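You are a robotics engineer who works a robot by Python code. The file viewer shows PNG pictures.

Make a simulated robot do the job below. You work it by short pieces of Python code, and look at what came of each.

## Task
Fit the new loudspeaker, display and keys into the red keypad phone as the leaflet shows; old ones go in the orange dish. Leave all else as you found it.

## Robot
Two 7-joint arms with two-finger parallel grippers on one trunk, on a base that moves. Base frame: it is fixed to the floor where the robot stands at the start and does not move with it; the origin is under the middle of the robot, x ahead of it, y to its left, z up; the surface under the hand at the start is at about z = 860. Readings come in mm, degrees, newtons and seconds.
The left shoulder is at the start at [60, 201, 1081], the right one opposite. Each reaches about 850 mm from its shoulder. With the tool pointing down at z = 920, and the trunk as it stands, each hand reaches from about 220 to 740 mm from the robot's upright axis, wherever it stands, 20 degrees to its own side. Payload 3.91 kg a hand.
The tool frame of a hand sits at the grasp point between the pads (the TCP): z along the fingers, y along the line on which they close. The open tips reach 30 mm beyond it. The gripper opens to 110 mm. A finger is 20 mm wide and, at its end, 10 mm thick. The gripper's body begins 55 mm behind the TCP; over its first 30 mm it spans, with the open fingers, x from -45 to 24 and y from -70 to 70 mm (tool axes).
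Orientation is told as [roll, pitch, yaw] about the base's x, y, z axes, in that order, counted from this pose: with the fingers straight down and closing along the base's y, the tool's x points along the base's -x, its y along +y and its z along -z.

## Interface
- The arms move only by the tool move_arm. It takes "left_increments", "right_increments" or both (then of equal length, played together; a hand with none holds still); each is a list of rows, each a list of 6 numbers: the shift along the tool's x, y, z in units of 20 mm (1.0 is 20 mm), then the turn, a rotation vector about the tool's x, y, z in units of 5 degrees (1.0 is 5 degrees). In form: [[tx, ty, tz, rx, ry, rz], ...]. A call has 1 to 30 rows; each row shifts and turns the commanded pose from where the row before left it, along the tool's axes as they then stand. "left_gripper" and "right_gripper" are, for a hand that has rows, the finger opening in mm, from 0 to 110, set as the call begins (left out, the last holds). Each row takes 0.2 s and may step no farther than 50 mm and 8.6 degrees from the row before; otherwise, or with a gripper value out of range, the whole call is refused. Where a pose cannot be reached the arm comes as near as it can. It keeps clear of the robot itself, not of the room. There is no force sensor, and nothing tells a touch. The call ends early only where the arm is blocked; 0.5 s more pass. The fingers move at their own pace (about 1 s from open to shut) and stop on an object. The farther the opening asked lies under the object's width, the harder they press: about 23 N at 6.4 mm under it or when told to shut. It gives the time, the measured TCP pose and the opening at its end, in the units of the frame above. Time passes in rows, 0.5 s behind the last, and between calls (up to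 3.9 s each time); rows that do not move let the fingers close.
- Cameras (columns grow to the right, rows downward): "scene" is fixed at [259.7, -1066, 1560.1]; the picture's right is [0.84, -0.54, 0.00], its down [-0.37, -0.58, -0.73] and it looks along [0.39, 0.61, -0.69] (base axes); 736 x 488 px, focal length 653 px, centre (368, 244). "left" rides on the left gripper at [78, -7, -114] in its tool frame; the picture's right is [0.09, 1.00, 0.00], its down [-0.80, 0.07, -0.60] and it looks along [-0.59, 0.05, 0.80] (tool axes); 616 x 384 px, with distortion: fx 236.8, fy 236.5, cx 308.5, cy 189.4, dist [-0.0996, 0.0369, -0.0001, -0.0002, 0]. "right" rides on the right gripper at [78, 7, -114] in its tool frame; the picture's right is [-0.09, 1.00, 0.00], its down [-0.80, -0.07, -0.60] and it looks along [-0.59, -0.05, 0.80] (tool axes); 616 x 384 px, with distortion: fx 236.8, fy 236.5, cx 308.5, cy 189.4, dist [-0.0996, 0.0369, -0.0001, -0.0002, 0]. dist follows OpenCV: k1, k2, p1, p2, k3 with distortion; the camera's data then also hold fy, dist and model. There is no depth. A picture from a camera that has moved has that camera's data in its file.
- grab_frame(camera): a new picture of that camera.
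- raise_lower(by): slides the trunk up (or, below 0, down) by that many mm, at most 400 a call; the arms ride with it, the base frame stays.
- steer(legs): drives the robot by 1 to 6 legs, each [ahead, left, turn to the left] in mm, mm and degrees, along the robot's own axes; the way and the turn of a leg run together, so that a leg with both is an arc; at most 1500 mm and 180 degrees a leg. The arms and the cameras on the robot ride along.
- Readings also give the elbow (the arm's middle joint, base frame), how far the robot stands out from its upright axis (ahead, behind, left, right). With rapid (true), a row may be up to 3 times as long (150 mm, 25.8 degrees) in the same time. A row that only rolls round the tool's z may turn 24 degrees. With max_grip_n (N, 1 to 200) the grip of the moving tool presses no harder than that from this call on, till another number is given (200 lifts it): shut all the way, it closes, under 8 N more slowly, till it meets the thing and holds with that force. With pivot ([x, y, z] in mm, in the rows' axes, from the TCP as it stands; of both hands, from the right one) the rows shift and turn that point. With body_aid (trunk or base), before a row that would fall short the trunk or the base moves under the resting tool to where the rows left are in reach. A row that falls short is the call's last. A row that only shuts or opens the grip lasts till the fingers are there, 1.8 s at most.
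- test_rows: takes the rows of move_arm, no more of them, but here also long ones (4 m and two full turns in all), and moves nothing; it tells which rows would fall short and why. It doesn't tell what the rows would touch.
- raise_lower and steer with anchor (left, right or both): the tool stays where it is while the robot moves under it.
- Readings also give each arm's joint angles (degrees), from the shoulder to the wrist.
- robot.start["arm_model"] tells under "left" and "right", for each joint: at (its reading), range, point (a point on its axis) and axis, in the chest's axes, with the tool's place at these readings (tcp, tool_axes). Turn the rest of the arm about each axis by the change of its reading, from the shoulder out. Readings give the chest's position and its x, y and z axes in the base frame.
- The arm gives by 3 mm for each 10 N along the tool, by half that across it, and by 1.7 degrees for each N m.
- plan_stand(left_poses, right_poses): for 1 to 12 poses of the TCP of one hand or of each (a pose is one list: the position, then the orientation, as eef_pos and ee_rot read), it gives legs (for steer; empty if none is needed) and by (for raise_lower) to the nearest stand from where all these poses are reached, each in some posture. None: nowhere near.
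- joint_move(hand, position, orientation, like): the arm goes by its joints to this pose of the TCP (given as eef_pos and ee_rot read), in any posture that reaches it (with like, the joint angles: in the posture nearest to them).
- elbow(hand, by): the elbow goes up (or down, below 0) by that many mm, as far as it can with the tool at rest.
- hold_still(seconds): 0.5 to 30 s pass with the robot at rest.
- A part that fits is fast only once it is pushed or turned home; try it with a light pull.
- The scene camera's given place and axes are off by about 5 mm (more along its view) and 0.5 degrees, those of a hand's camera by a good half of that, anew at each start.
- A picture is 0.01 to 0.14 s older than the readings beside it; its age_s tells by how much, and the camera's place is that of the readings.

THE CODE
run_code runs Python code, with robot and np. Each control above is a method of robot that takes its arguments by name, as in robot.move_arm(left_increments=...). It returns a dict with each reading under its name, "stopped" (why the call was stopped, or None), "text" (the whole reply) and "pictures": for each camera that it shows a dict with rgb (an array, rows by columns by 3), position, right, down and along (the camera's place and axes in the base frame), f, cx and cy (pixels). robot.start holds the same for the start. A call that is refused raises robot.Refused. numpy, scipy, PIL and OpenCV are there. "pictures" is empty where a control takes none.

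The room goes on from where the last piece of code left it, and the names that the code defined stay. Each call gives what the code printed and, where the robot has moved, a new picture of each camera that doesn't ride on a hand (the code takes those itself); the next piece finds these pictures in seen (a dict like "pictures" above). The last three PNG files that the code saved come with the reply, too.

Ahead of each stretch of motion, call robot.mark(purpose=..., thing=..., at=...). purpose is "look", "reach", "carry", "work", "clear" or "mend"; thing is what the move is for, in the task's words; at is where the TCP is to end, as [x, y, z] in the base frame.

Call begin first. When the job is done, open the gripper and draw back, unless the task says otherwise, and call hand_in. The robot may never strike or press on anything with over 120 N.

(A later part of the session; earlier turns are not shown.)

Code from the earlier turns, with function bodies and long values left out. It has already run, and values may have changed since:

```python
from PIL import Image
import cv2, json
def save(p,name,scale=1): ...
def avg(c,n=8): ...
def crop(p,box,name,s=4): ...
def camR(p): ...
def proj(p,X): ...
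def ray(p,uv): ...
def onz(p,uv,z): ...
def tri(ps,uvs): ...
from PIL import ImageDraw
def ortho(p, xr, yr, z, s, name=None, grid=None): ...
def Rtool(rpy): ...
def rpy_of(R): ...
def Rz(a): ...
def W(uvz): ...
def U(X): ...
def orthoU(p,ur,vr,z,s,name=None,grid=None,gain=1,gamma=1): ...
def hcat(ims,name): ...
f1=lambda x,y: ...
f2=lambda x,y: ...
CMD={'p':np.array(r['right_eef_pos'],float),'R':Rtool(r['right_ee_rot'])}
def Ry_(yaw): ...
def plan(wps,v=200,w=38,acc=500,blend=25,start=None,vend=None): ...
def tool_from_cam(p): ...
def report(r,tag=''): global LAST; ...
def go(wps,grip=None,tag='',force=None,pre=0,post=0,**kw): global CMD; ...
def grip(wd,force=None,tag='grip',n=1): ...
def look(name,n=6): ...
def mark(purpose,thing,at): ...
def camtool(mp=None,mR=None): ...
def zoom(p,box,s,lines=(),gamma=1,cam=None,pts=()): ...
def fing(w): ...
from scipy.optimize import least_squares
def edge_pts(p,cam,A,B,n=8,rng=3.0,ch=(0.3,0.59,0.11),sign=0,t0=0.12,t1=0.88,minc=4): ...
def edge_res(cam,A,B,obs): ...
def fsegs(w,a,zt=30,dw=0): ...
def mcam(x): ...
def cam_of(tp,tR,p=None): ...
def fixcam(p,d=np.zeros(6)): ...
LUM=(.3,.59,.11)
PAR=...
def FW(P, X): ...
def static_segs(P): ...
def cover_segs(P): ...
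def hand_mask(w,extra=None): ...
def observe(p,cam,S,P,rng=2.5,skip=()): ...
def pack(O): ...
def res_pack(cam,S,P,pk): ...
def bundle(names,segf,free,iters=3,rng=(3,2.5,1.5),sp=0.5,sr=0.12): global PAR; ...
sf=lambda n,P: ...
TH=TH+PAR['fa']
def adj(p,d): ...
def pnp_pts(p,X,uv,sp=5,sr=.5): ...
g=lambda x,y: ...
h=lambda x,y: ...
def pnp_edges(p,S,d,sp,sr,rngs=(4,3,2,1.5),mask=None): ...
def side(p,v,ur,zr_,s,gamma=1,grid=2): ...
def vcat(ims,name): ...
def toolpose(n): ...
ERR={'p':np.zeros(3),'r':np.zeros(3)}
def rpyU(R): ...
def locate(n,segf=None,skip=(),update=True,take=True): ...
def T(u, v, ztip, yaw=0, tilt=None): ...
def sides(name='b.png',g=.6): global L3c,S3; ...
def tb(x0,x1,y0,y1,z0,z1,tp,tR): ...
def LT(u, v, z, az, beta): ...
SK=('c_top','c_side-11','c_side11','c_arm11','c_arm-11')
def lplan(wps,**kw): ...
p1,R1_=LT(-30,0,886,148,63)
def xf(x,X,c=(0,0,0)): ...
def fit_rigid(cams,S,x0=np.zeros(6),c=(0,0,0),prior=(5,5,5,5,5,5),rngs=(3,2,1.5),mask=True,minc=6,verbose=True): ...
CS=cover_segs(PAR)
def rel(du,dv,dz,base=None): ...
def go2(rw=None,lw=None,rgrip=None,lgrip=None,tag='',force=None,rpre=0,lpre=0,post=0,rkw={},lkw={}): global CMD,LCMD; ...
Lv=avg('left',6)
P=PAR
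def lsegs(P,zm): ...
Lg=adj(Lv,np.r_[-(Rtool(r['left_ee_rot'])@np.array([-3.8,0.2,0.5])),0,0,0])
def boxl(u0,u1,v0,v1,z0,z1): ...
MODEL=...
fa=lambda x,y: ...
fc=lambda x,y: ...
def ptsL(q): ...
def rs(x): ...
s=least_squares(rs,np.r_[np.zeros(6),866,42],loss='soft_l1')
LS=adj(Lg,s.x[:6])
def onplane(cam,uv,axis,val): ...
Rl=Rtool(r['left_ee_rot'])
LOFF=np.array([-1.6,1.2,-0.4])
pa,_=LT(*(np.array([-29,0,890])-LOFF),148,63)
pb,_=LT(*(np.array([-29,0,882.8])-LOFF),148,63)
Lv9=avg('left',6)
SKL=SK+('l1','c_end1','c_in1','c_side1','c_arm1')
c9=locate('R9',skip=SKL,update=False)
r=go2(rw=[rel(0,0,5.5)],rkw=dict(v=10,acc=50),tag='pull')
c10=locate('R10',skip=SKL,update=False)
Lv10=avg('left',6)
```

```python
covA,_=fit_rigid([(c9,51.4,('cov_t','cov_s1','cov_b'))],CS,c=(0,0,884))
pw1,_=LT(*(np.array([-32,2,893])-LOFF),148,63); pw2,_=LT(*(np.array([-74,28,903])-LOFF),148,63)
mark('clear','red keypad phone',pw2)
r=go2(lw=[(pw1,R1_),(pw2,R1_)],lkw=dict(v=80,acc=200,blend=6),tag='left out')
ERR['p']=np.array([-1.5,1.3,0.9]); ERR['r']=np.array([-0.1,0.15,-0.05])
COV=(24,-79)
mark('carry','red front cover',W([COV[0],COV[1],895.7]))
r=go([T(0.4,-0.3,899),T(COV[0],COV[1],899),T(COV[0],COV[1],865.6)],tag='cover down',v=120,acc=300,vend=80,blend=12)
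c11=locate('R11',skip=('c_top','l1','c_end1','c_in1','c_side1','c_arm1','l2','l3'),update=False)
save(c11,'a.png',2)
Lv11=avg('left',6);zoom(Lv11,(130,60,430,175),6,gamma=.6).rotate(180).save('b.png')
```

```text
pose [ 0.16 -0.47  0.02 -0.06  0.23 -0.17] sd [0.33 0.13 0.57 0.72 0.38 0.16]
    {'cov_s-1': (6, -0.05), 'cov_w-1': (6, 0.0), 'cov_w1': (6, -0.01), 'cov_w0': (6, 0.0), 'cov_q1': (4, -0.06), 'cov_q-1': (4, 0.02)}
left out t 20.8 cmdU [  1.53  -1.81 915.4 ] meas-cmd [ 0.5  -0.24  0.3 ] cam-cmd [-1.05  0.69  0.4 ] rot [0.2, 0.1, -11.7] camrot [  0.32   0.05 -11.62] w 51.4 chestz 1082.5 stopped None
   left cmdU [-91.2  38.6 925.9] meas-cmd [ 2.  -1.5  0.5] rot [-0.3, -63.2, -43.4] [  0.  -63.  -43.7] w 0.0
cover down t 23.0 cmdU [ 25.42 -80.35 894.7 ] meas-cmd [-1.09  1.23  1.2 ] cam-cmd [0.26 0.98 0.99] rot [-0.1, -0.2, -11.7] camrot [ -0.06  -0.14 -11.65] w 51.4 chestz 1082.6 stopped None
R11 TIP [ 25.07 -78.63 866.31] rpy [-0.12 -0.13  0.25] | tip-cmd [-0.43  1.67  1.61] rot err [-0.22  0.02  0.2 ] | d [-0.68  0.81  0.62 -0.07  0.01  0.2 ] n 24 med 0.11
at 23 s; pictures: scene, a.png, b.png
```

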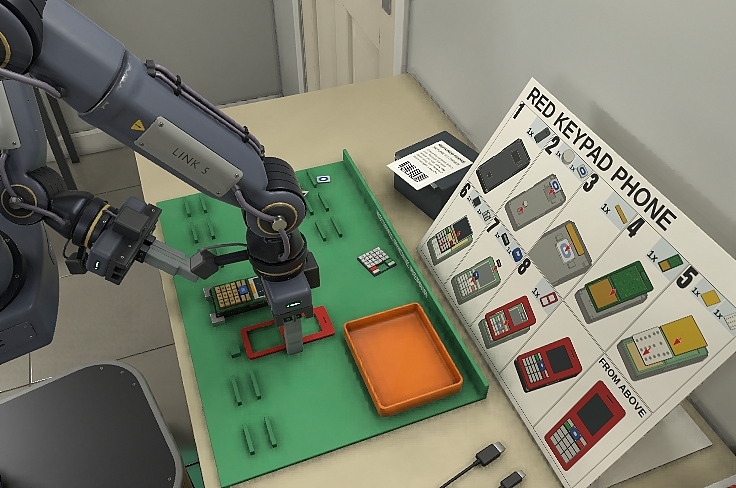

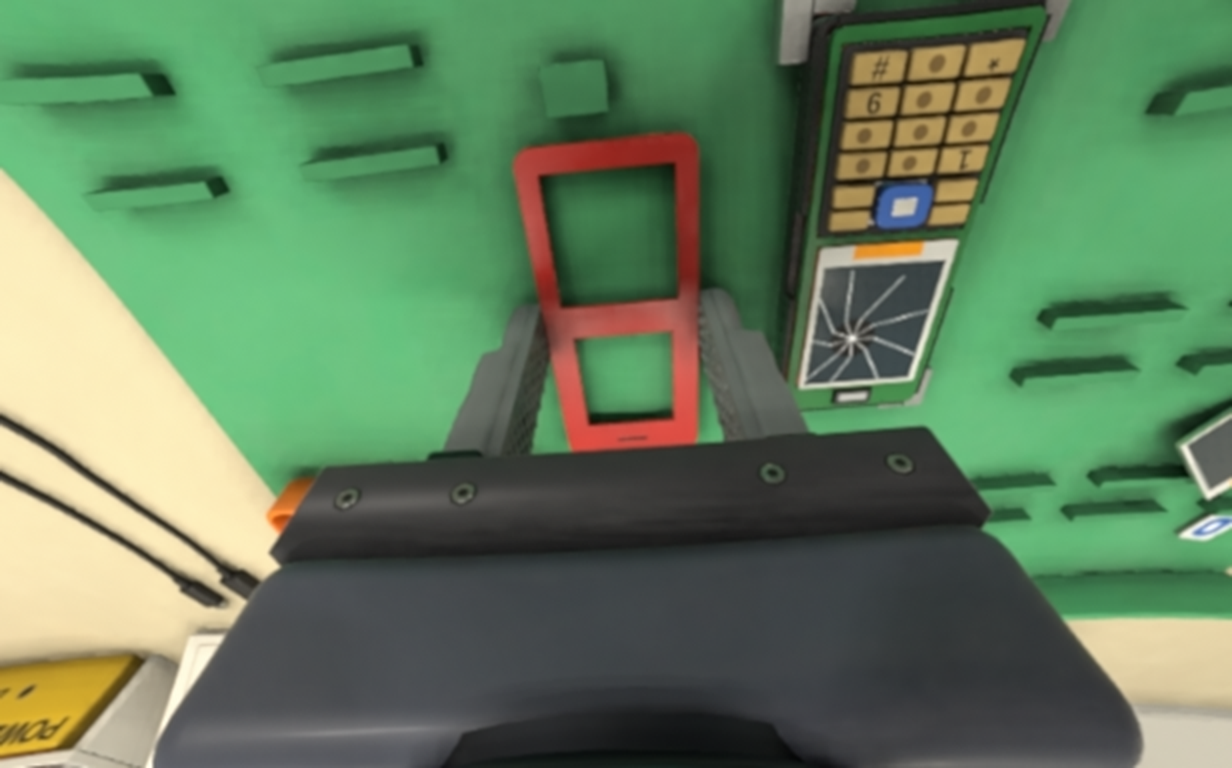

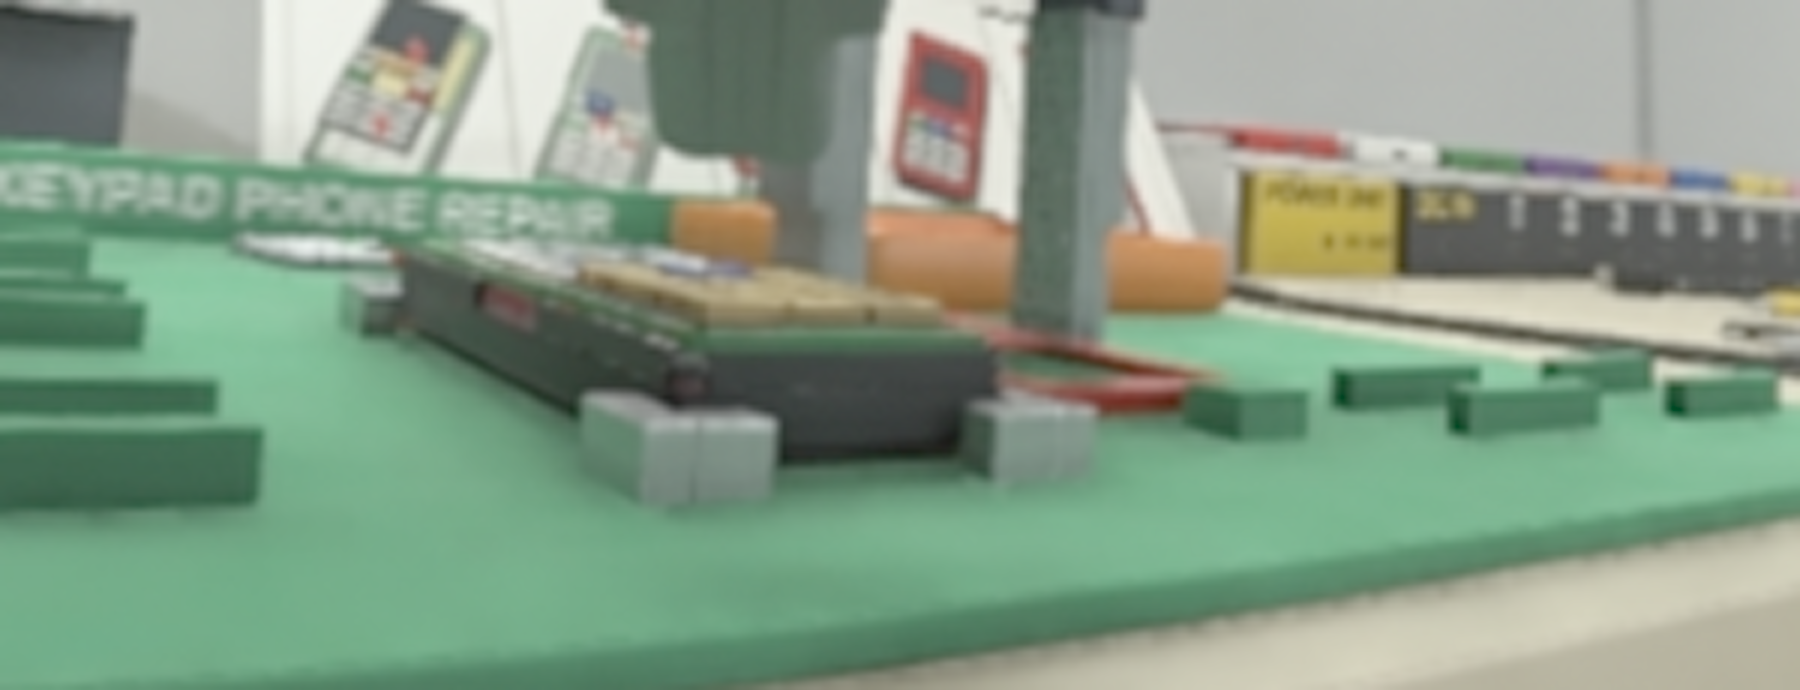

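```python
COV_CMD=dict(CMD)
mark('clear','red front cover',W([COV[0],COV[1],925]))
r=go([rel(0,0,-0.4)],grip=60,tag='release',v=5,acc=20,post=1)
c12=locate('R12',skip=('c_top','l1','c_end1','c_in1','c_side1','c_arm1','l2','l3'),update=False)
mark('reach','navigation key',W([-14,0,916]))
r=go([T(COV[0],COV[1],900),T(-6,0,903)],tag='over nav',v=150,acc=400,blend=20)
c13=locate('R13',skip=('l1','c_end1','c_in1','c_side1-1','c_arm1-1'))
zoom(c13,(220,20,410,235),6).save('a.png')
hcat([orthoU(c,(-66,66),(-34,34),883,8,grid=5,gamma=.7) for c in (c13,c12)],'b.png')
Lv13=avg('left',8);zoom(Lv13,(220,90,380,150),11,gamma=.6).rotate(180).save('c.png')
```

```text
release t 24.2 cmdU [ 25.42 -80.35 894.3 ] meas-cmd [-0.79  1.29  1.5 ] cam-cmd [-0.58  0.9   1.31] rot [0.0, -0.1, -11.7] camrot [  0.01  -0.08 -11.55] w 59.7 chestz 1082.5 stopped None
R12 TIP [ 25.4  -78.56 866.21] rpy [ 0.02 -0.09  0.27] | tip-cmd [-0.1   1.74  1.91] rot err [-0.08  0.06  0.22] | d [ 0.51  0.89  0.6   0.01 -0.01  0.11] n 25 med 0.15
over nav t 25.8 cmdU [ -4.58  -1.35 932.1 ] meas-cmd [-1.62 -0.45  0.3 ] cam-cmd [-1.38  0.76 -0.03] rot [-0.1, -0.2, -11.7] camrot [  0.03  -0.13 -11.66] w 59.9 chestz 1082.5 stopped None
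R13 TIP [ -5.7   -0.37 902.48] rpy [-0.14 -0.13  0.05] | tip-cmd [-1.2   0.93  0.38] rot err [-0.24  0.02 -0.  ] | d [ 0.18  0.3   0.41 -0.17 -0.01 -0.  ] n 96 med 0.14
at 26 s; pictures: scene, a.png, b.png, c.png
```

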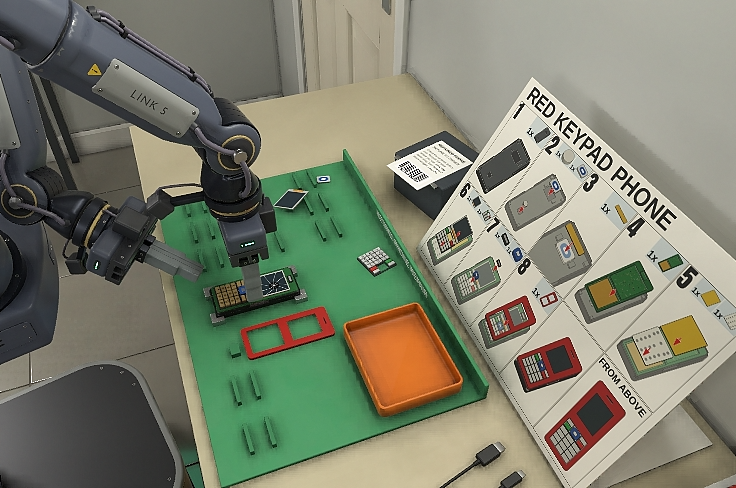

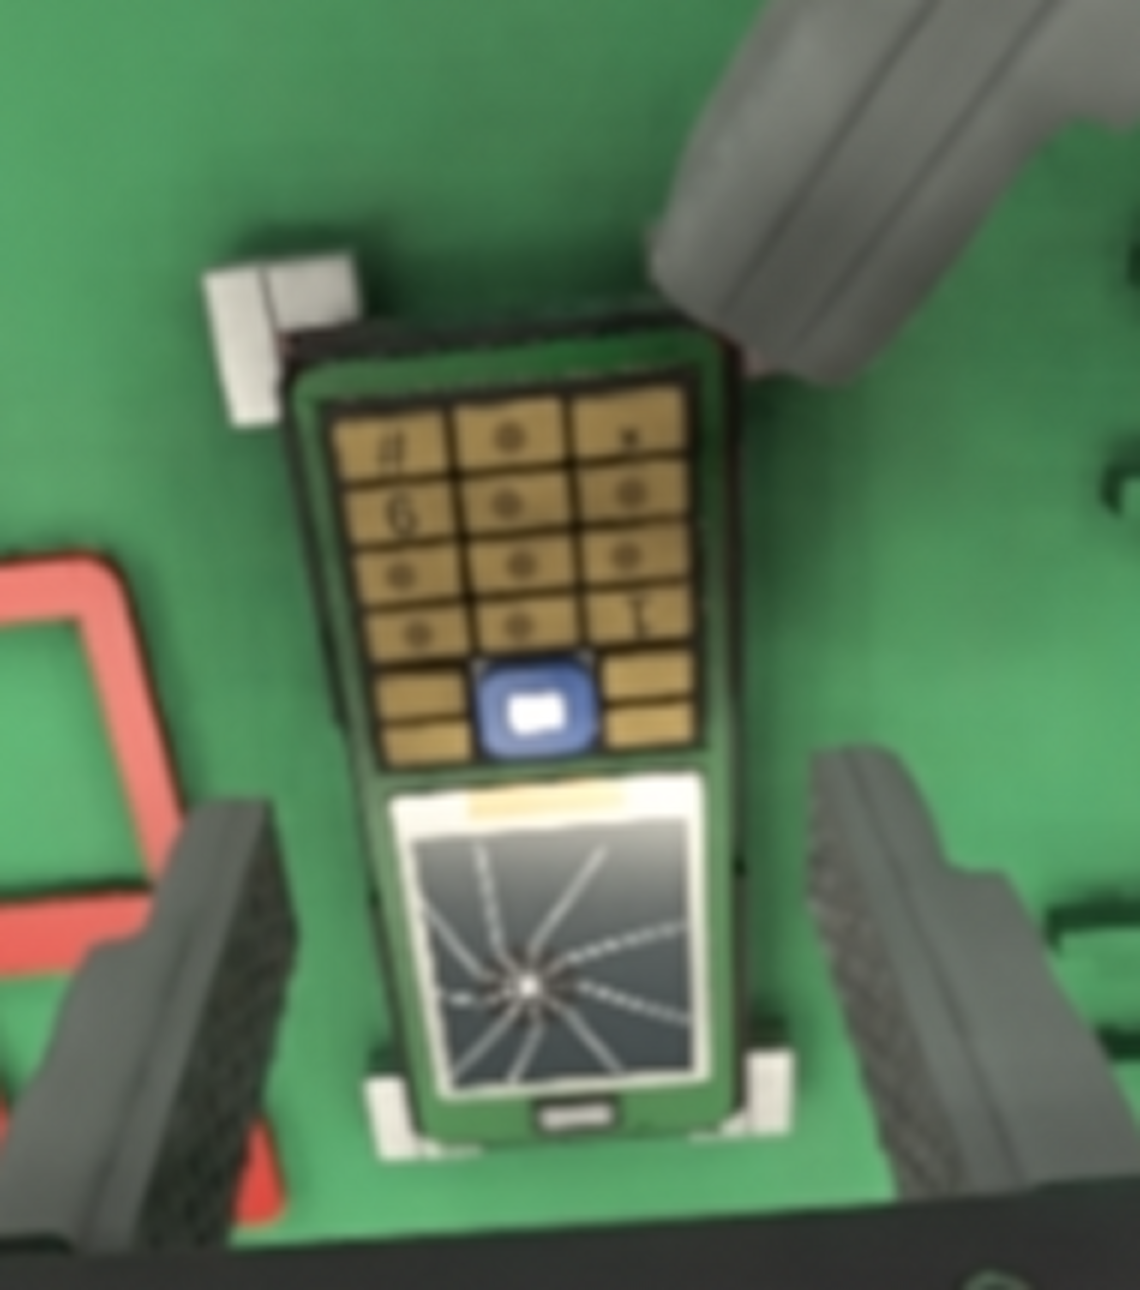

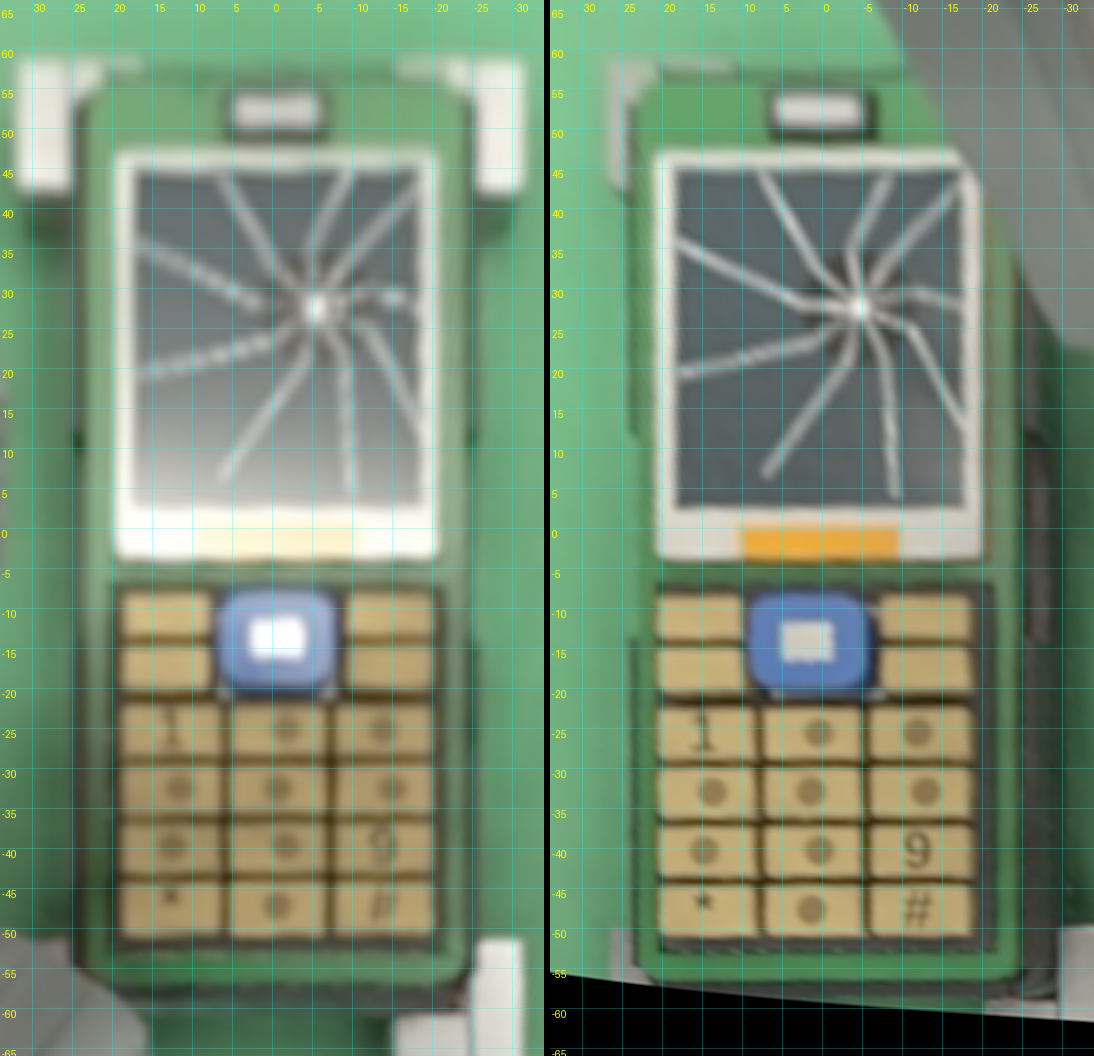

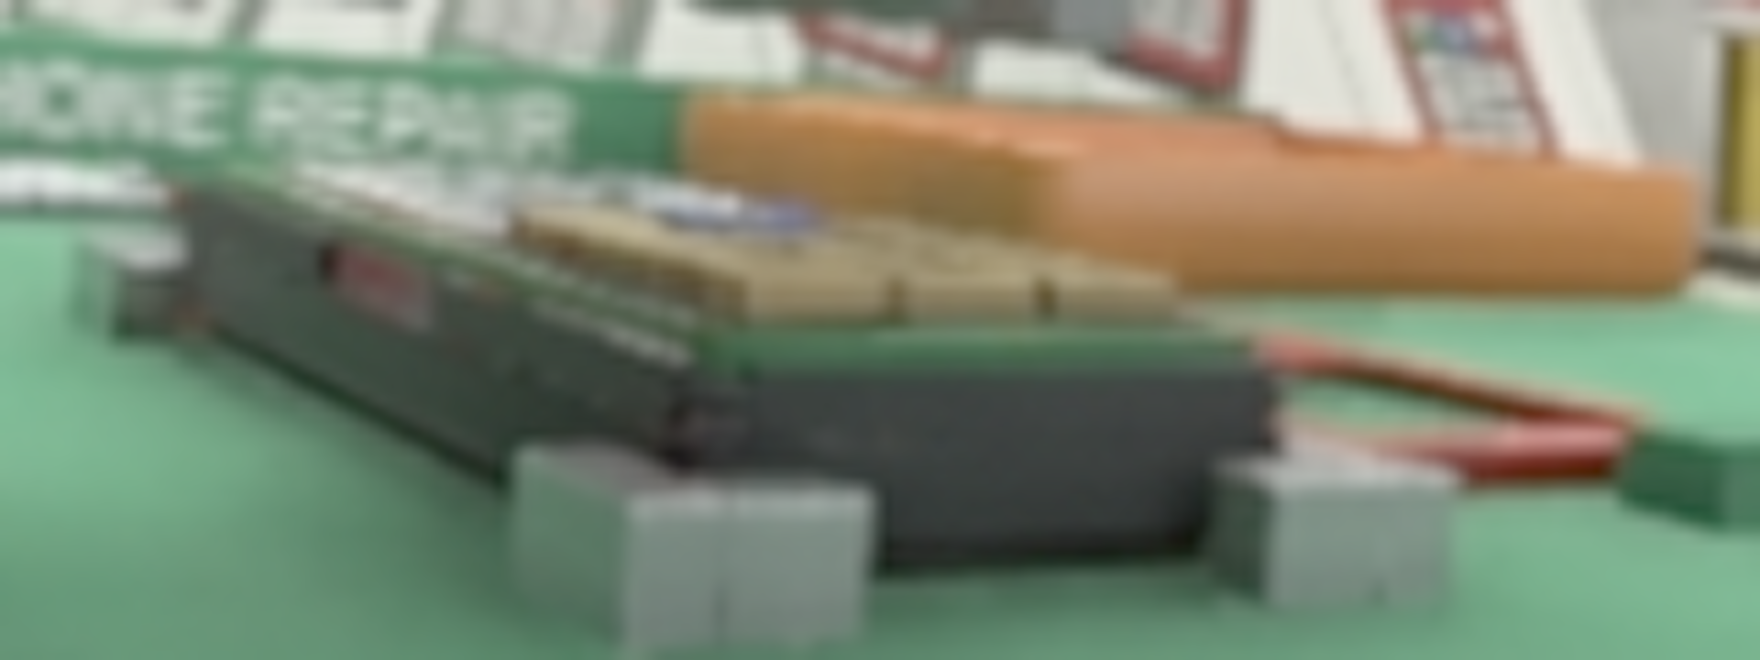

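```python
ZM=865.6;RL=43.3
def side_segs():
    P=PAR;S={};hu,hv,ue,ve,zc,zr=[P[k] for k in('hu','hv','ue','ve','zc','zr')];GM=(.5,0,.5)
    S['cb1']=([-hu,ve+1,ZM],[-hu,hv-1,ZM],GM,4);S['cb2']=([-hu,-ve-1,ZM],[-hu,-hv+1,ZM],GM,4)
    S['cv1']=([-hu,ve,ZM+1],[-hu,ve,zc-1],GM,3);S['cv2']=([-hu,-hv,ZM+1],[-hu,-hv,zc-1],GM,3);S['cv3']=([-hu,-ve,ZM+1],[-hu,-ve,zc-1],GM,3)
    S['cv4']=([-hu,hv,ZM+1],[-hu,hv,zc-1],GM,3)
    for k in ('l1a','l1b','l2a'):
        for j in (0,1):
            if k!='l2a' and j==1: continue
            v=P['lv%d'%j]
            S[k+'t%d'%j]=([P[k],v+2,zr],[P[k],v+RL-2,zr],LUM,6)
            if k!='l1b': S[k+'b%d'%j]=([P[k],v+2,ZM],[P[k],v+RL-2,ZM],LUM,6)
            S[k+'r%d'%j]=([P[k],v+RL,ZM+3.5],[P[k],v+RL,zr-1],LUM,2)
    S['bt']=([P['bu'],P['bv']-1,zr],[P['bu'],P['bv']-12,zr],LUM,3);S['bb']=([P['bu'],P['bv']-1,ZM],[P['bu'],P['bv']-12,ZM],LUM,3)
    for k in ('ra',):
        for j in (0,1):
            v=P['rv%d'%j];S[k+'t%d'%j]=([P[k],v-3,zr],[P[k],v-34,zr],LUM,3);S[k+'b%d'%j]=([P[k],v-3,ZM],[P[k],v-34,ZM],LUM,3);S[k+'v%d'%j]=([P[k],v,ZM+1],[P[k],v,zr-1],LUM,2)
    return S
dLm=camR(Lv)@(LS['position']-Lv['position'])   # mount offset in the camera's axes
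def lloc(p,rngs=(3,2,1.5,1.2)):
    g=adj(p,np.r_[camR(p).T@dLm,0,0,0]); d=pnp_edges(g,side_segs(),np.zeros(6),1.0,.25,rngs=rngs); return adj(g,d)
LS13=lloc(Lv13);LS10=lloc(Lv10);LS9=lloc(Lv9);LS8=lloc(Lv)
print(U(LS13['position']),U(LS10['position']),U(LS8['position']))
def front(p,u,vr,zr_,s,gamma=1,grid=1):
    vs=vr[1]-(np.arange(int((vr[1]-vr[0])*s))+.5)/s; zs=zr_[1]-(np.arange(int((zr_[1]-zr_[0])*s))+.5)/s
    Z,V=np.meshgrid(zs,vs,indexing='ij')
    uv=(proj(p,W(np.stack([np.full_like(Z,u),V,Z],-1)))-.5).astype(np.float32)
    a=cv2.remap(p['rgb'].astype(np.float32),uv[...,0],uv[...,1],cv2.INTER_CUBIC)
    im=Image.fromarray((255*(np.clip(a,0,255)/255)**gamma).astype(np.uint8));d=ImageDraw.Draw(im,'RGBA')
    for z in np.arange(np.ceil(zr_[0]/grid)*grid,zr_[1],grid):
        r=(zr_[1]-z)*s;d.line([(0,r),(im.width,r)],fill=(0,255,255,45));d.text((2,r-5),str(int(z)),fill=(255,255,0));d.text((im.width//2,r-5),str(int(z)),fill=(255,255,0))
    for v in np.arange(np.ceil(vr[0]/5)*5,vr[1],5): d.text(((vr[1]-v)*s,2),'|%d'%v,fill=(255,255,0))
    return im
vcat([front(LS10,-56.5,(-30,30),(874,893),22,.6),front(LS13,-56.5,(-30,30),(874,893),22,.6),front(LS13,-51.5,(-30,30),(874,893),22,.6)],'a.png')
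vcat([front(LS13,-20,(-30,30),(876,893),22,.7),front(LS8,-20,(-30,30),(876,893),22,.7),front(LS13,-4,(-30,30),(876,893),22,.7)],'b.png')
```

```text
[-1.22 -0.68 -0.44  0.06 -0.26  0.08] 87 0.16
[ 0.03 -1.08  0.09  0.11  0.25 -0.03] 73 0.23
[ 0.04 -1.11 -0.19  0.06  0.15 -0.06] 68 0.19
[ 0.22 -0.32 -0.74  0.07 -0.16  0.06] 85 0.11
[-209.49512739  106.2926233   904.37552915] [-167.79249141   80.81097451  887.18413677] [-187.81327612   92.55799574  904.56969894]
at 26 s; pictures: a.png, b.png
```

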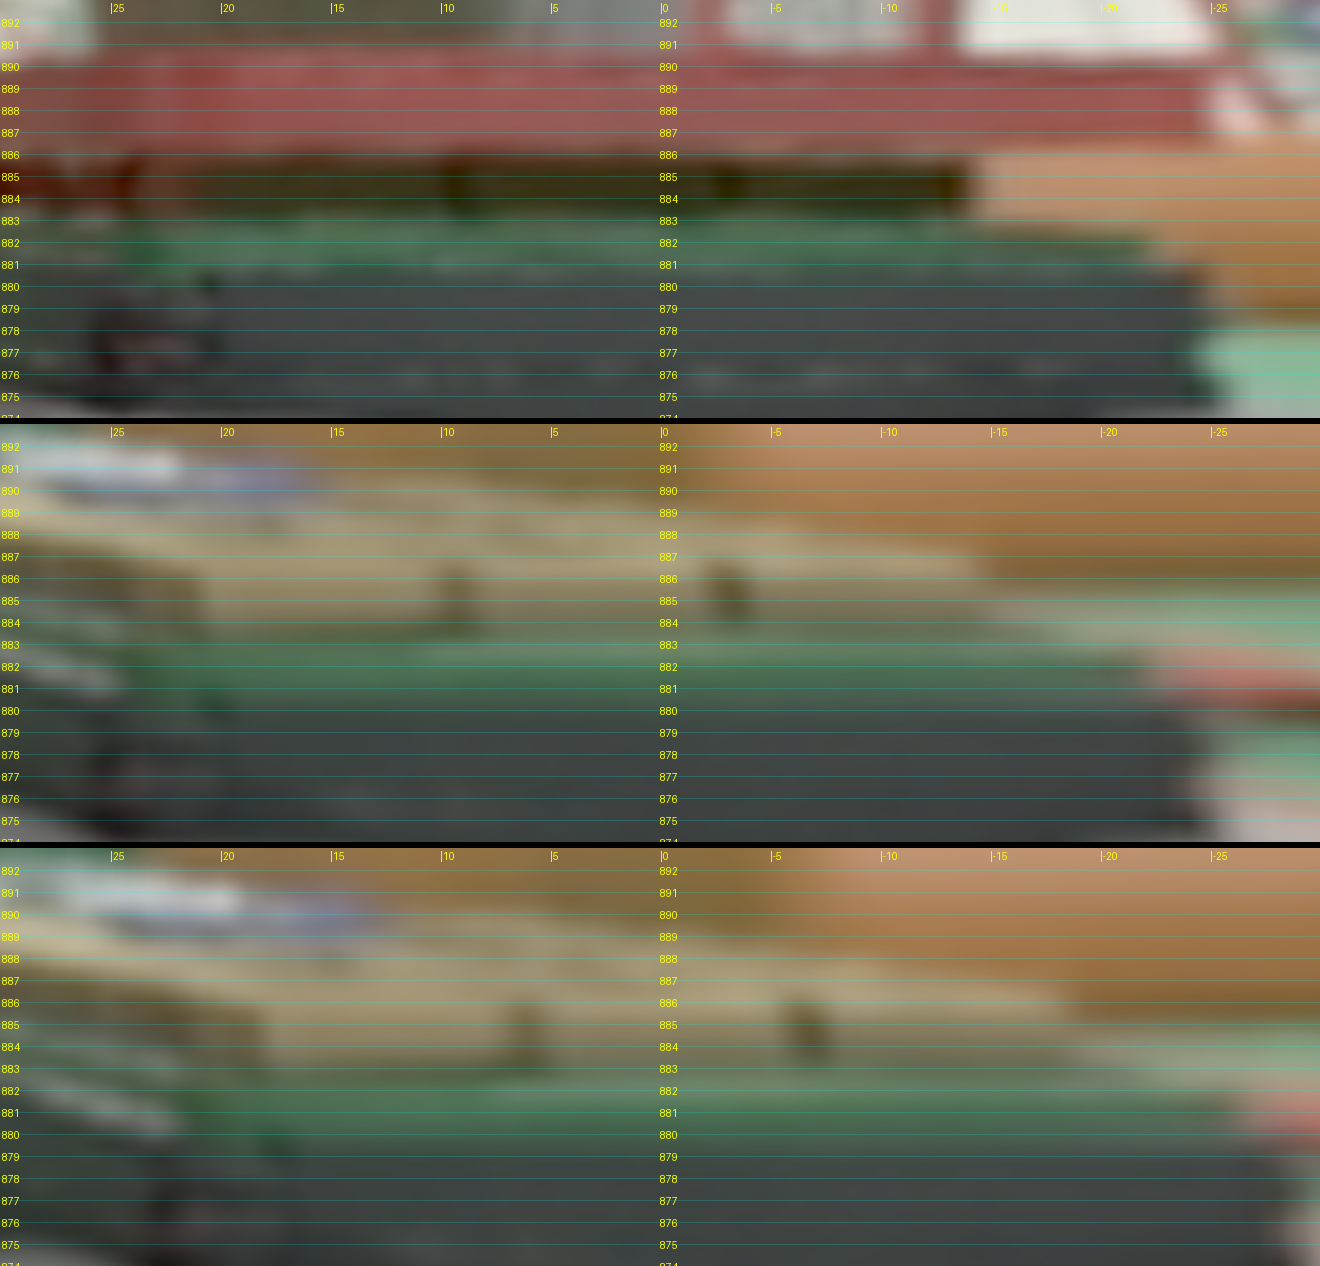

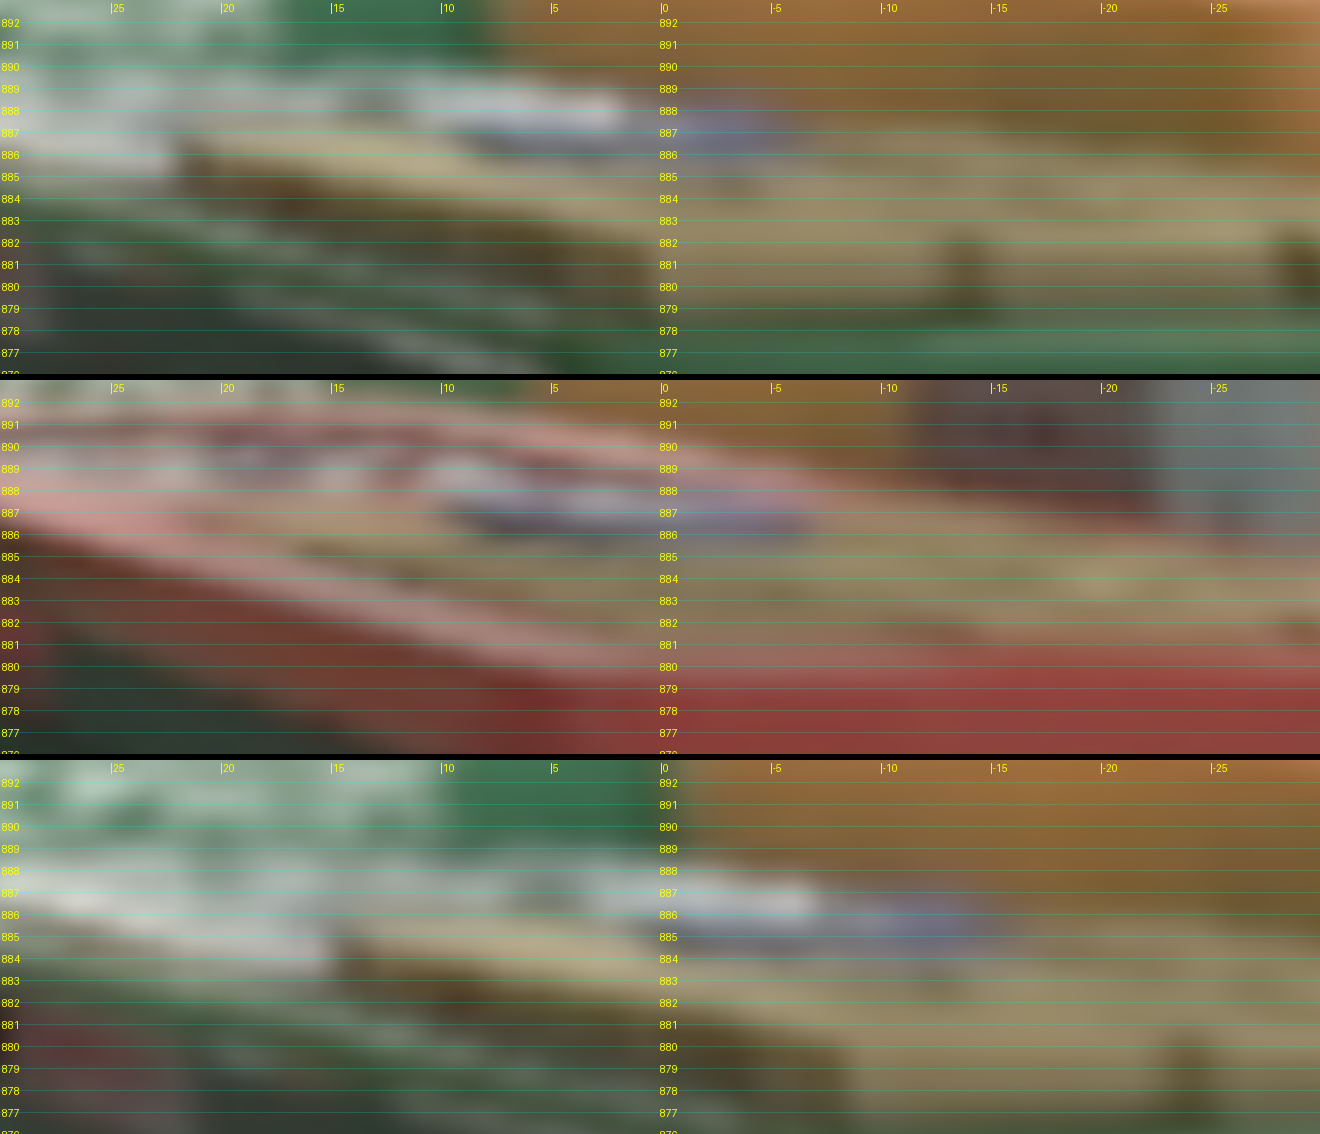

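```python
def rect_segs(hl,hw,z,ch=LUM,n=(8,6),inset=1.5,pre='',sign=0):
    return {pre+'L':([-hl+inset,hw,z],[hl-inset,hw,z],ch,n[0],sign),pre+'R':([hl-inset,-hw,z],[-hl+inset,-hw,z],ch,n[0],sign),
            pre+'F':([hl,hw-inset,z],[hl,-hw+inset,z],ch,n[1],sign),pre+'N':([-hl,-hw+inset,z],[-hl,hw-inset,z],ch,n[1],sign)}
def fit_rect(cams,x0,ch=LUM,free=(0,1,2,3,4),n=(8,6),inset=1.5,rngs=(2.5,1.5,1.2),sign=0,minc=4,verbose=True):
    # x = u,v,yaw,hl,hw,z
    x=np.array(x0,float);free=list(free)
    def Sx(x): return {k:(xf([x[0],x[1],0,0,0,x[2]],s[0]),xf([x[0],x[1],0,0,0,x[2]],s[1]))+s[2:] for k,s in rect_segs(x[3],x[4],x[5],ch,n,inset,sign=sign).items()}
    for rg in rngs:
        pks=[]
        for cam,w,skip in cams:
            m=hand_mask(w) if w is not None else None;O={}
            for k,s in Sx(x).items():
                if k in skip: continue
                o=edge_pts(cam,cam,W(s[0]),W(s[1]),n=s[3],rng=rg,ch=s[2],t0=0,t1=1,minc=minc,sign=s[4])
                if m is not None: o=[q for q in o if not m[int(np.clip(q[1][1],0,383)),int(np.clip(q[1][0],0,615))]]
                if o:O[k]=o
            pks.append(pack(O))
        def un(y): z=x.copy();z[free]=y;return z
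        s=least_squares(lambda y:np.concatenate([res_pack(cm[0],Sx(un(y)),PAR,pk)/.25 for cm,pk in zip(cams,pks)]+[(y-np.array(x0,float)[free])/8]),x[free],loss='soft_l1');x=un(s.x)
    if verbose:
        print('rect u,v,yaw,hl,hw,z',x.round(2),'sd',np.sqrt(np.diag(np.linalg.inv(s.jac.T@s.jac))).round(2))
        for cm,pk in zip(cams,pks):
            e=res_pack(cm[0],Sx(x),PAR,pk);ks=np.array(pk[0]);print('   ',{str(k):(int((ks==k).sum()),round(float(np.median(e[ks==k])),2)) for k in dict.fromkeys(pk[0])})
    return x
def rect_lines(x):
    c=xf([x[0],x[1],0,0,0,x[2]],[[x[3],x[4],x[5]],[x[3],-x[4],x[5]],[-x[3],-x[4],x[5]],[-x[3],x[4],x[5]],[x[3],x[4],x[5]]]);return [W(c[i:i+2]) for i in range(4)]
print('nav');NAV=fit_rect([(c13,None,())],[-15.8,-.3,0,6,7.4,887],ch=(0,0,1),inset=4,n=(4,5),free=(0,1,3,4))
print('nav centre');fit_rect([(c13,None,())],[-15.8,-.3,0,2.5,3.3,887.2],inset=1.2,n=(2,3),free=(0,1,3,4))
print('display');DISP=fit_rect([(c13,None,())],[20.8,-.3,0,25.3,20,884.7],ch=(.5,0,.5),inset=3,sign=0)
fit_rect([(c13,None,()),(c12,None,('R',))],DISP,ch=(.5,0,.5),inset=6,free=range(6))
print('screen');SCR=fit_rect([(c13,None,())],[22.7,-.3,0,21,17.7,884.7],inset=3)
print('keys');KEY=fit_rect([(c13,None,())],[-30.5,-.3,0,21.3,19.3,885.8],ch=(1,0,0),inset=2)
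print('board');BRD=fit_rect([(c13,None,())],[0,-.3,0,56.5,23.7,882.3],ch=(-.5,1,-.5),inset=8,n=(14,8))
zoom(c13,(250,55,365,220),8,rect_lines(NAV)+rect_lines(DISP)+rect_lines(KEY)+rect_lines(BRD),gamma=.7).save('a.png')
```

```text
nav
rect u,v,yaw,hl,hw,z [-15.66  -0.48   0.     5.64   7.03 887.  ] sd [0.07 0.07 0.07 0.07]
    {'L': (4, -0.01), 'R': (4, 0.0), 'F': (5, -0.0), 'N': (5, 0.02)}
nav centre
rect u,v,yaw,hl,hw,z [-15.65  -0.53   0.     2.35   3.26 887.2 ] sd [0.09 0.09 0.09 0.09]
    {'L': (2, 0.0), 'R': (2, -0.0), 'F': (3, -0.03), 'N': (3, 0.04)}
display
rect u,v,yaw,hl,hw,z [ 20.68  -0.52   0.01  25.36  19.98 884.7 ] sd [0.08 0.06 0.19 0.08 0.06]
    {'L': (8, 0.02), 'R': (8, -0.06), 'F': (6, 0.01), 'N': (6, -0.02)}
rect u,v,yaw,hl,hw,z [ 20.64  -0.52   0.15  25.27  19.98 884.8 ] sd [0.11 0.05 0.16 0.06 0.07 0.15]
    {'L': (8, 0.01), 'R': (8, -0.05), 'F': (6, -0.03), 'N': (6, -0.13)}
    {'L': (8, 0.0), 'F': (6, 0.08), 'N': (6, 0.04)}
screen
rect u,v,yaw,hl,hw,z [ 22.47  -0.52   0.06  20.87  17.77 884.7 ] sd [0.08 0.06 0.24 0.08 0.06]
    {'L': (8, 0.02), 'R': (8, 0.01), 'F': (6, 0.01), 'N': (6, -0.01)}
keys
rect u,v,yaw,hl,hw,z [-30.56  -0.61   0.03  20.88  19.01 885.8 ] sd [0.07 0.05 0.21 0.07 0.05]
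    {'L': (8, -0.05), 'R': (8, -0.01), 'F': (6, 0.01), 'N': (6, 0.06)}
board
rect u,v,yaw,hl,hw,z [  1.07  -0.91   0.27  57.96  24.   882.3 ] sd [0.11 0.12 0.11 0.11 0.12]
    {'L': (14, 0.04), 'R': (5, 0.12), 'F': (6, -0.02), 'N': (8, -0.03)}
at 26 s; pictures: a.png
```

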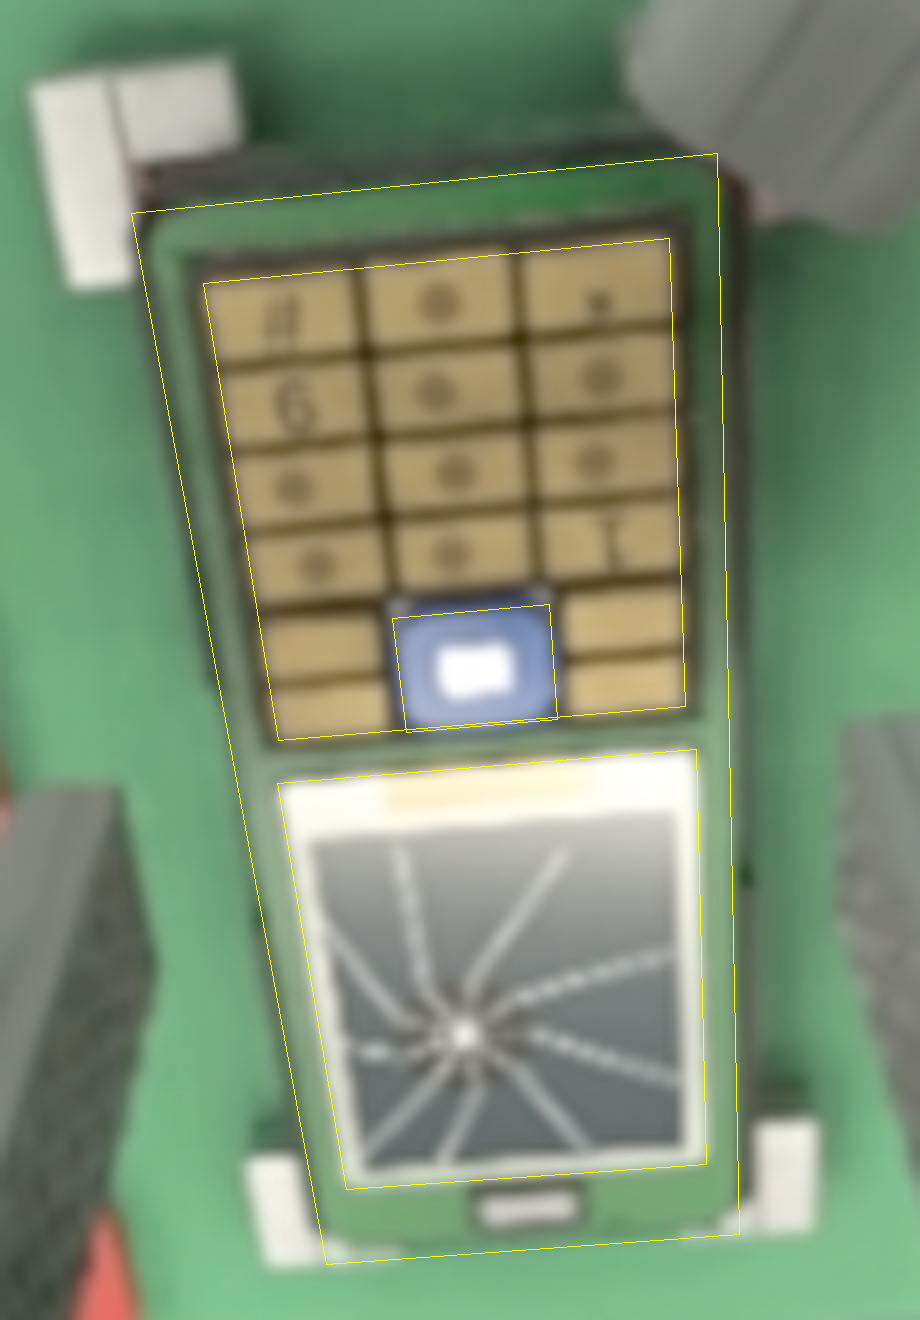

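```python
SKL=('l1','c_end1','c_in1','c_side1-1','c_arm1-1')
mark('reach','navigation key',W([-15.65,-0.5,915.7]))
ERR['p']=np.array([-1.6,1.1,0.8])
r=go([T(-15.65,-0.5,890),T(-15.65,-0.5,885.4)],grip=19,tag='at nav',v=20,acc=100,vend=25,blend=3)
c14=locate('R14',skip=SKL,update=False)
Lv14=avg('left',8)
zoom(c14,(240,60,390,235),6).save('a.png');zoom(Lv14,(240,90,380,150),11,gamma=.6).rotate(180).save('c.png')
```

```text
at nav t 27.5 cmdU [-14.06  -1.73 914.6 ] meas-cmd [-0.83  1.49  1.6 ] cam-cmd [-0.64  1.39  1.99] rot [0.1, 0.4, -11.7] camrot [  0.11   0.22 -11.55] w 19.2 chestz 1082.6 stopped None
R14 TIP [-15.15  -0.36 886.82] rpy [0.07 0.22 0.01] | tip-cmd [-1.1   1.24  2.22] rot err [-0.17  0.24  0.01] | d [-0.34 -0.06  0.23 -0.03  0.   -0.15] n 76 med 0.12
at 28 s; pictures: scene, a.png, c.png
```

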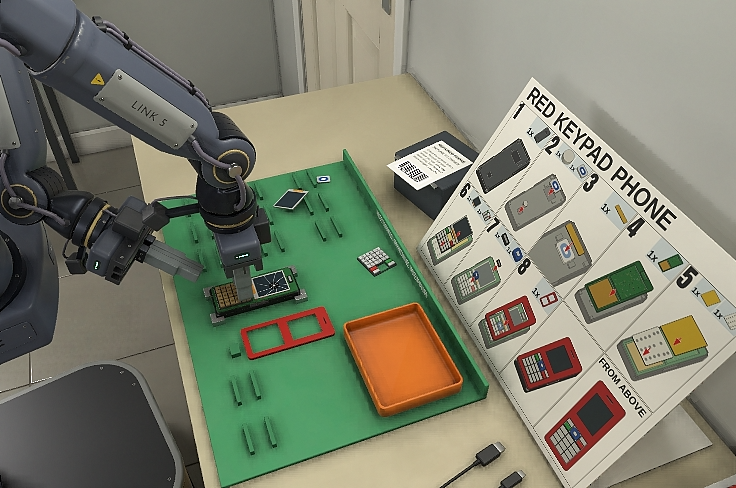

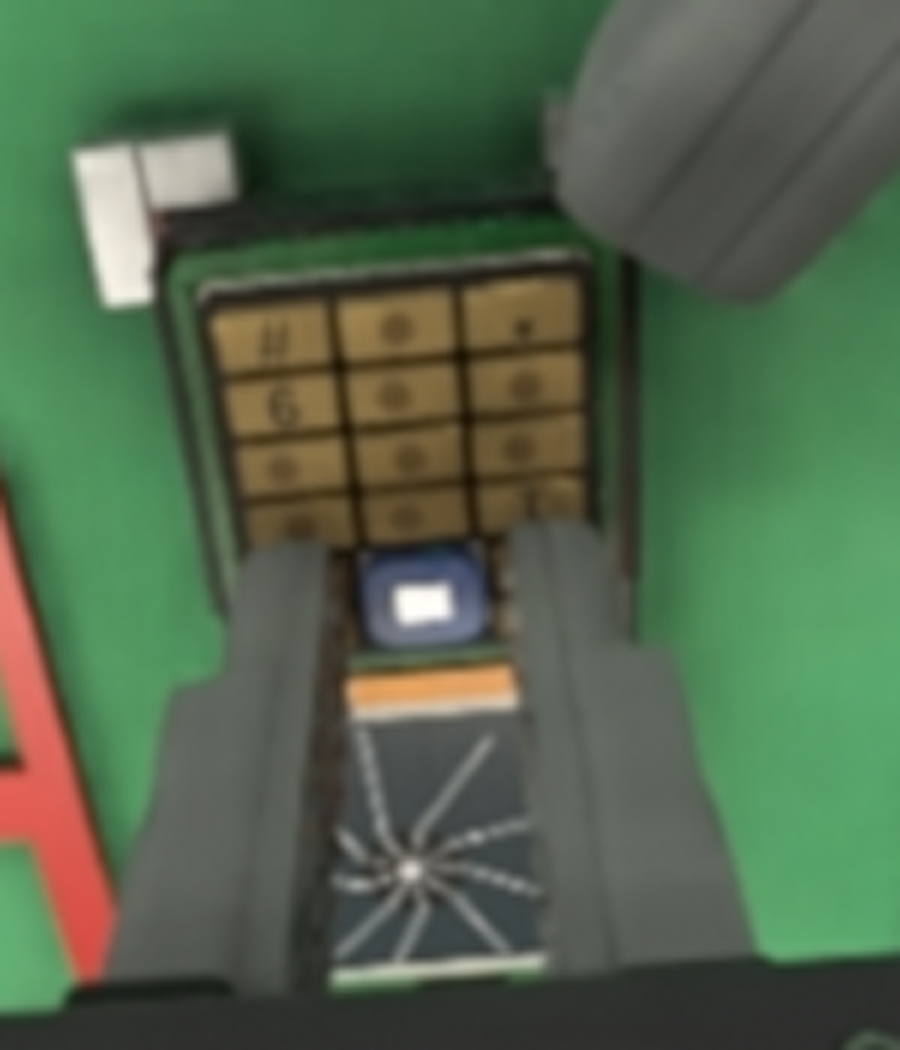

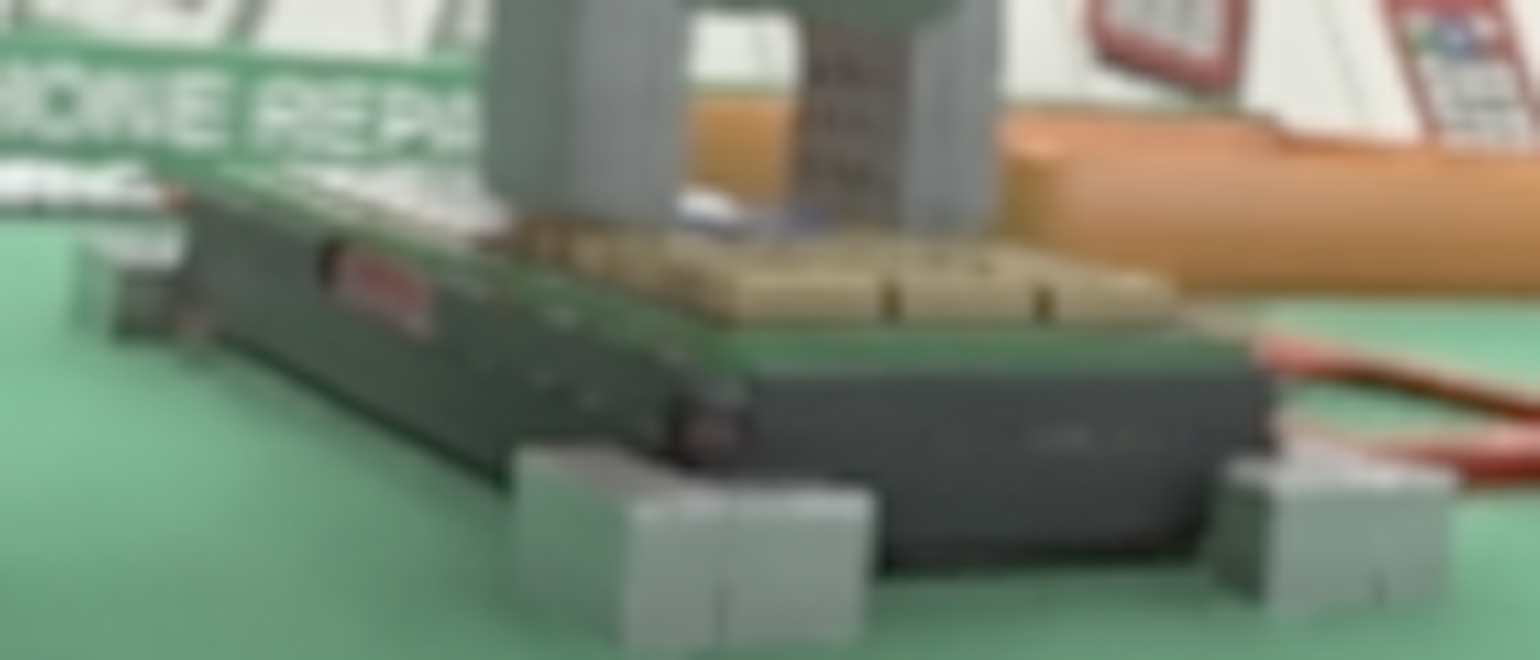

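```python
mark('work','navigation key',W([-15.65,-0.5,923]))
r=go([rel(-0.3,-0.1,0.7)],grip=0,force=9,tag='close',v=5,acc=30,post=5)
c15=locate('R15',skip=SKL,update=False)
if r['right_gripper_width']>10:
    r=go([rel(0,0,3.5)],tag='lift',v=8,acc=40)
c16=locate('R16',skip=SKL,update=False)
Lv16=avg('left',8)
hcat([zoom(c15,(255,80,375,200),7),zoom(c16,(255,80,375,200),7)],'a.png');zoom(Lv16,(240,90,380,150),11,gamma=.6).rotate(180).save('c.png')
```

```text
close t 30.0 cmdU [-14.36  -1.83 915.3 ] meas-cmd [-0.53  1.59  0.9 ] cam-cmd [0.81 0.57 1.2 ] rot [0.3, 0.0, -11.7] camrot [  0.23  -0.09 -11.6 ] w 13.6 chestz 1082.5 stopped None
R15 TIP [-15.04  -0.39 886.82] rpy [ 0.16 -0.01  0.04] | tip-cmd [-0.69  1.31  1.52] rot err [-0.08  0.    0.03] | d [-1.5   0.79  0.32 -0.07  0.08 -0.07] n 75 med 0.12
lift t 31.1 cmdU [-14.36  -1.83 918.8 ] meas-cmd [0.02 0.37 0.4 ] cam-cmd [-1.96  0.41 -0.  ] rot [0.3, 0.1, -11.7] camrot [  0.23  -0.02 -11.62] w 13.5 chestz 1082.5 stopped None
R16 TIP [-15.57  -0.33 889.4 ] rpy [0.2  0.08 0.03] | tip-cmd [-1.22  1.37  0.6 ] rot err [-0.03  0.1   0.03] | d [ 0.8   0.98  0.61 -0.03  0.1  -0.06] n 76 med 0.14
at 31 s; pictures: scene, a.png, c.png
```

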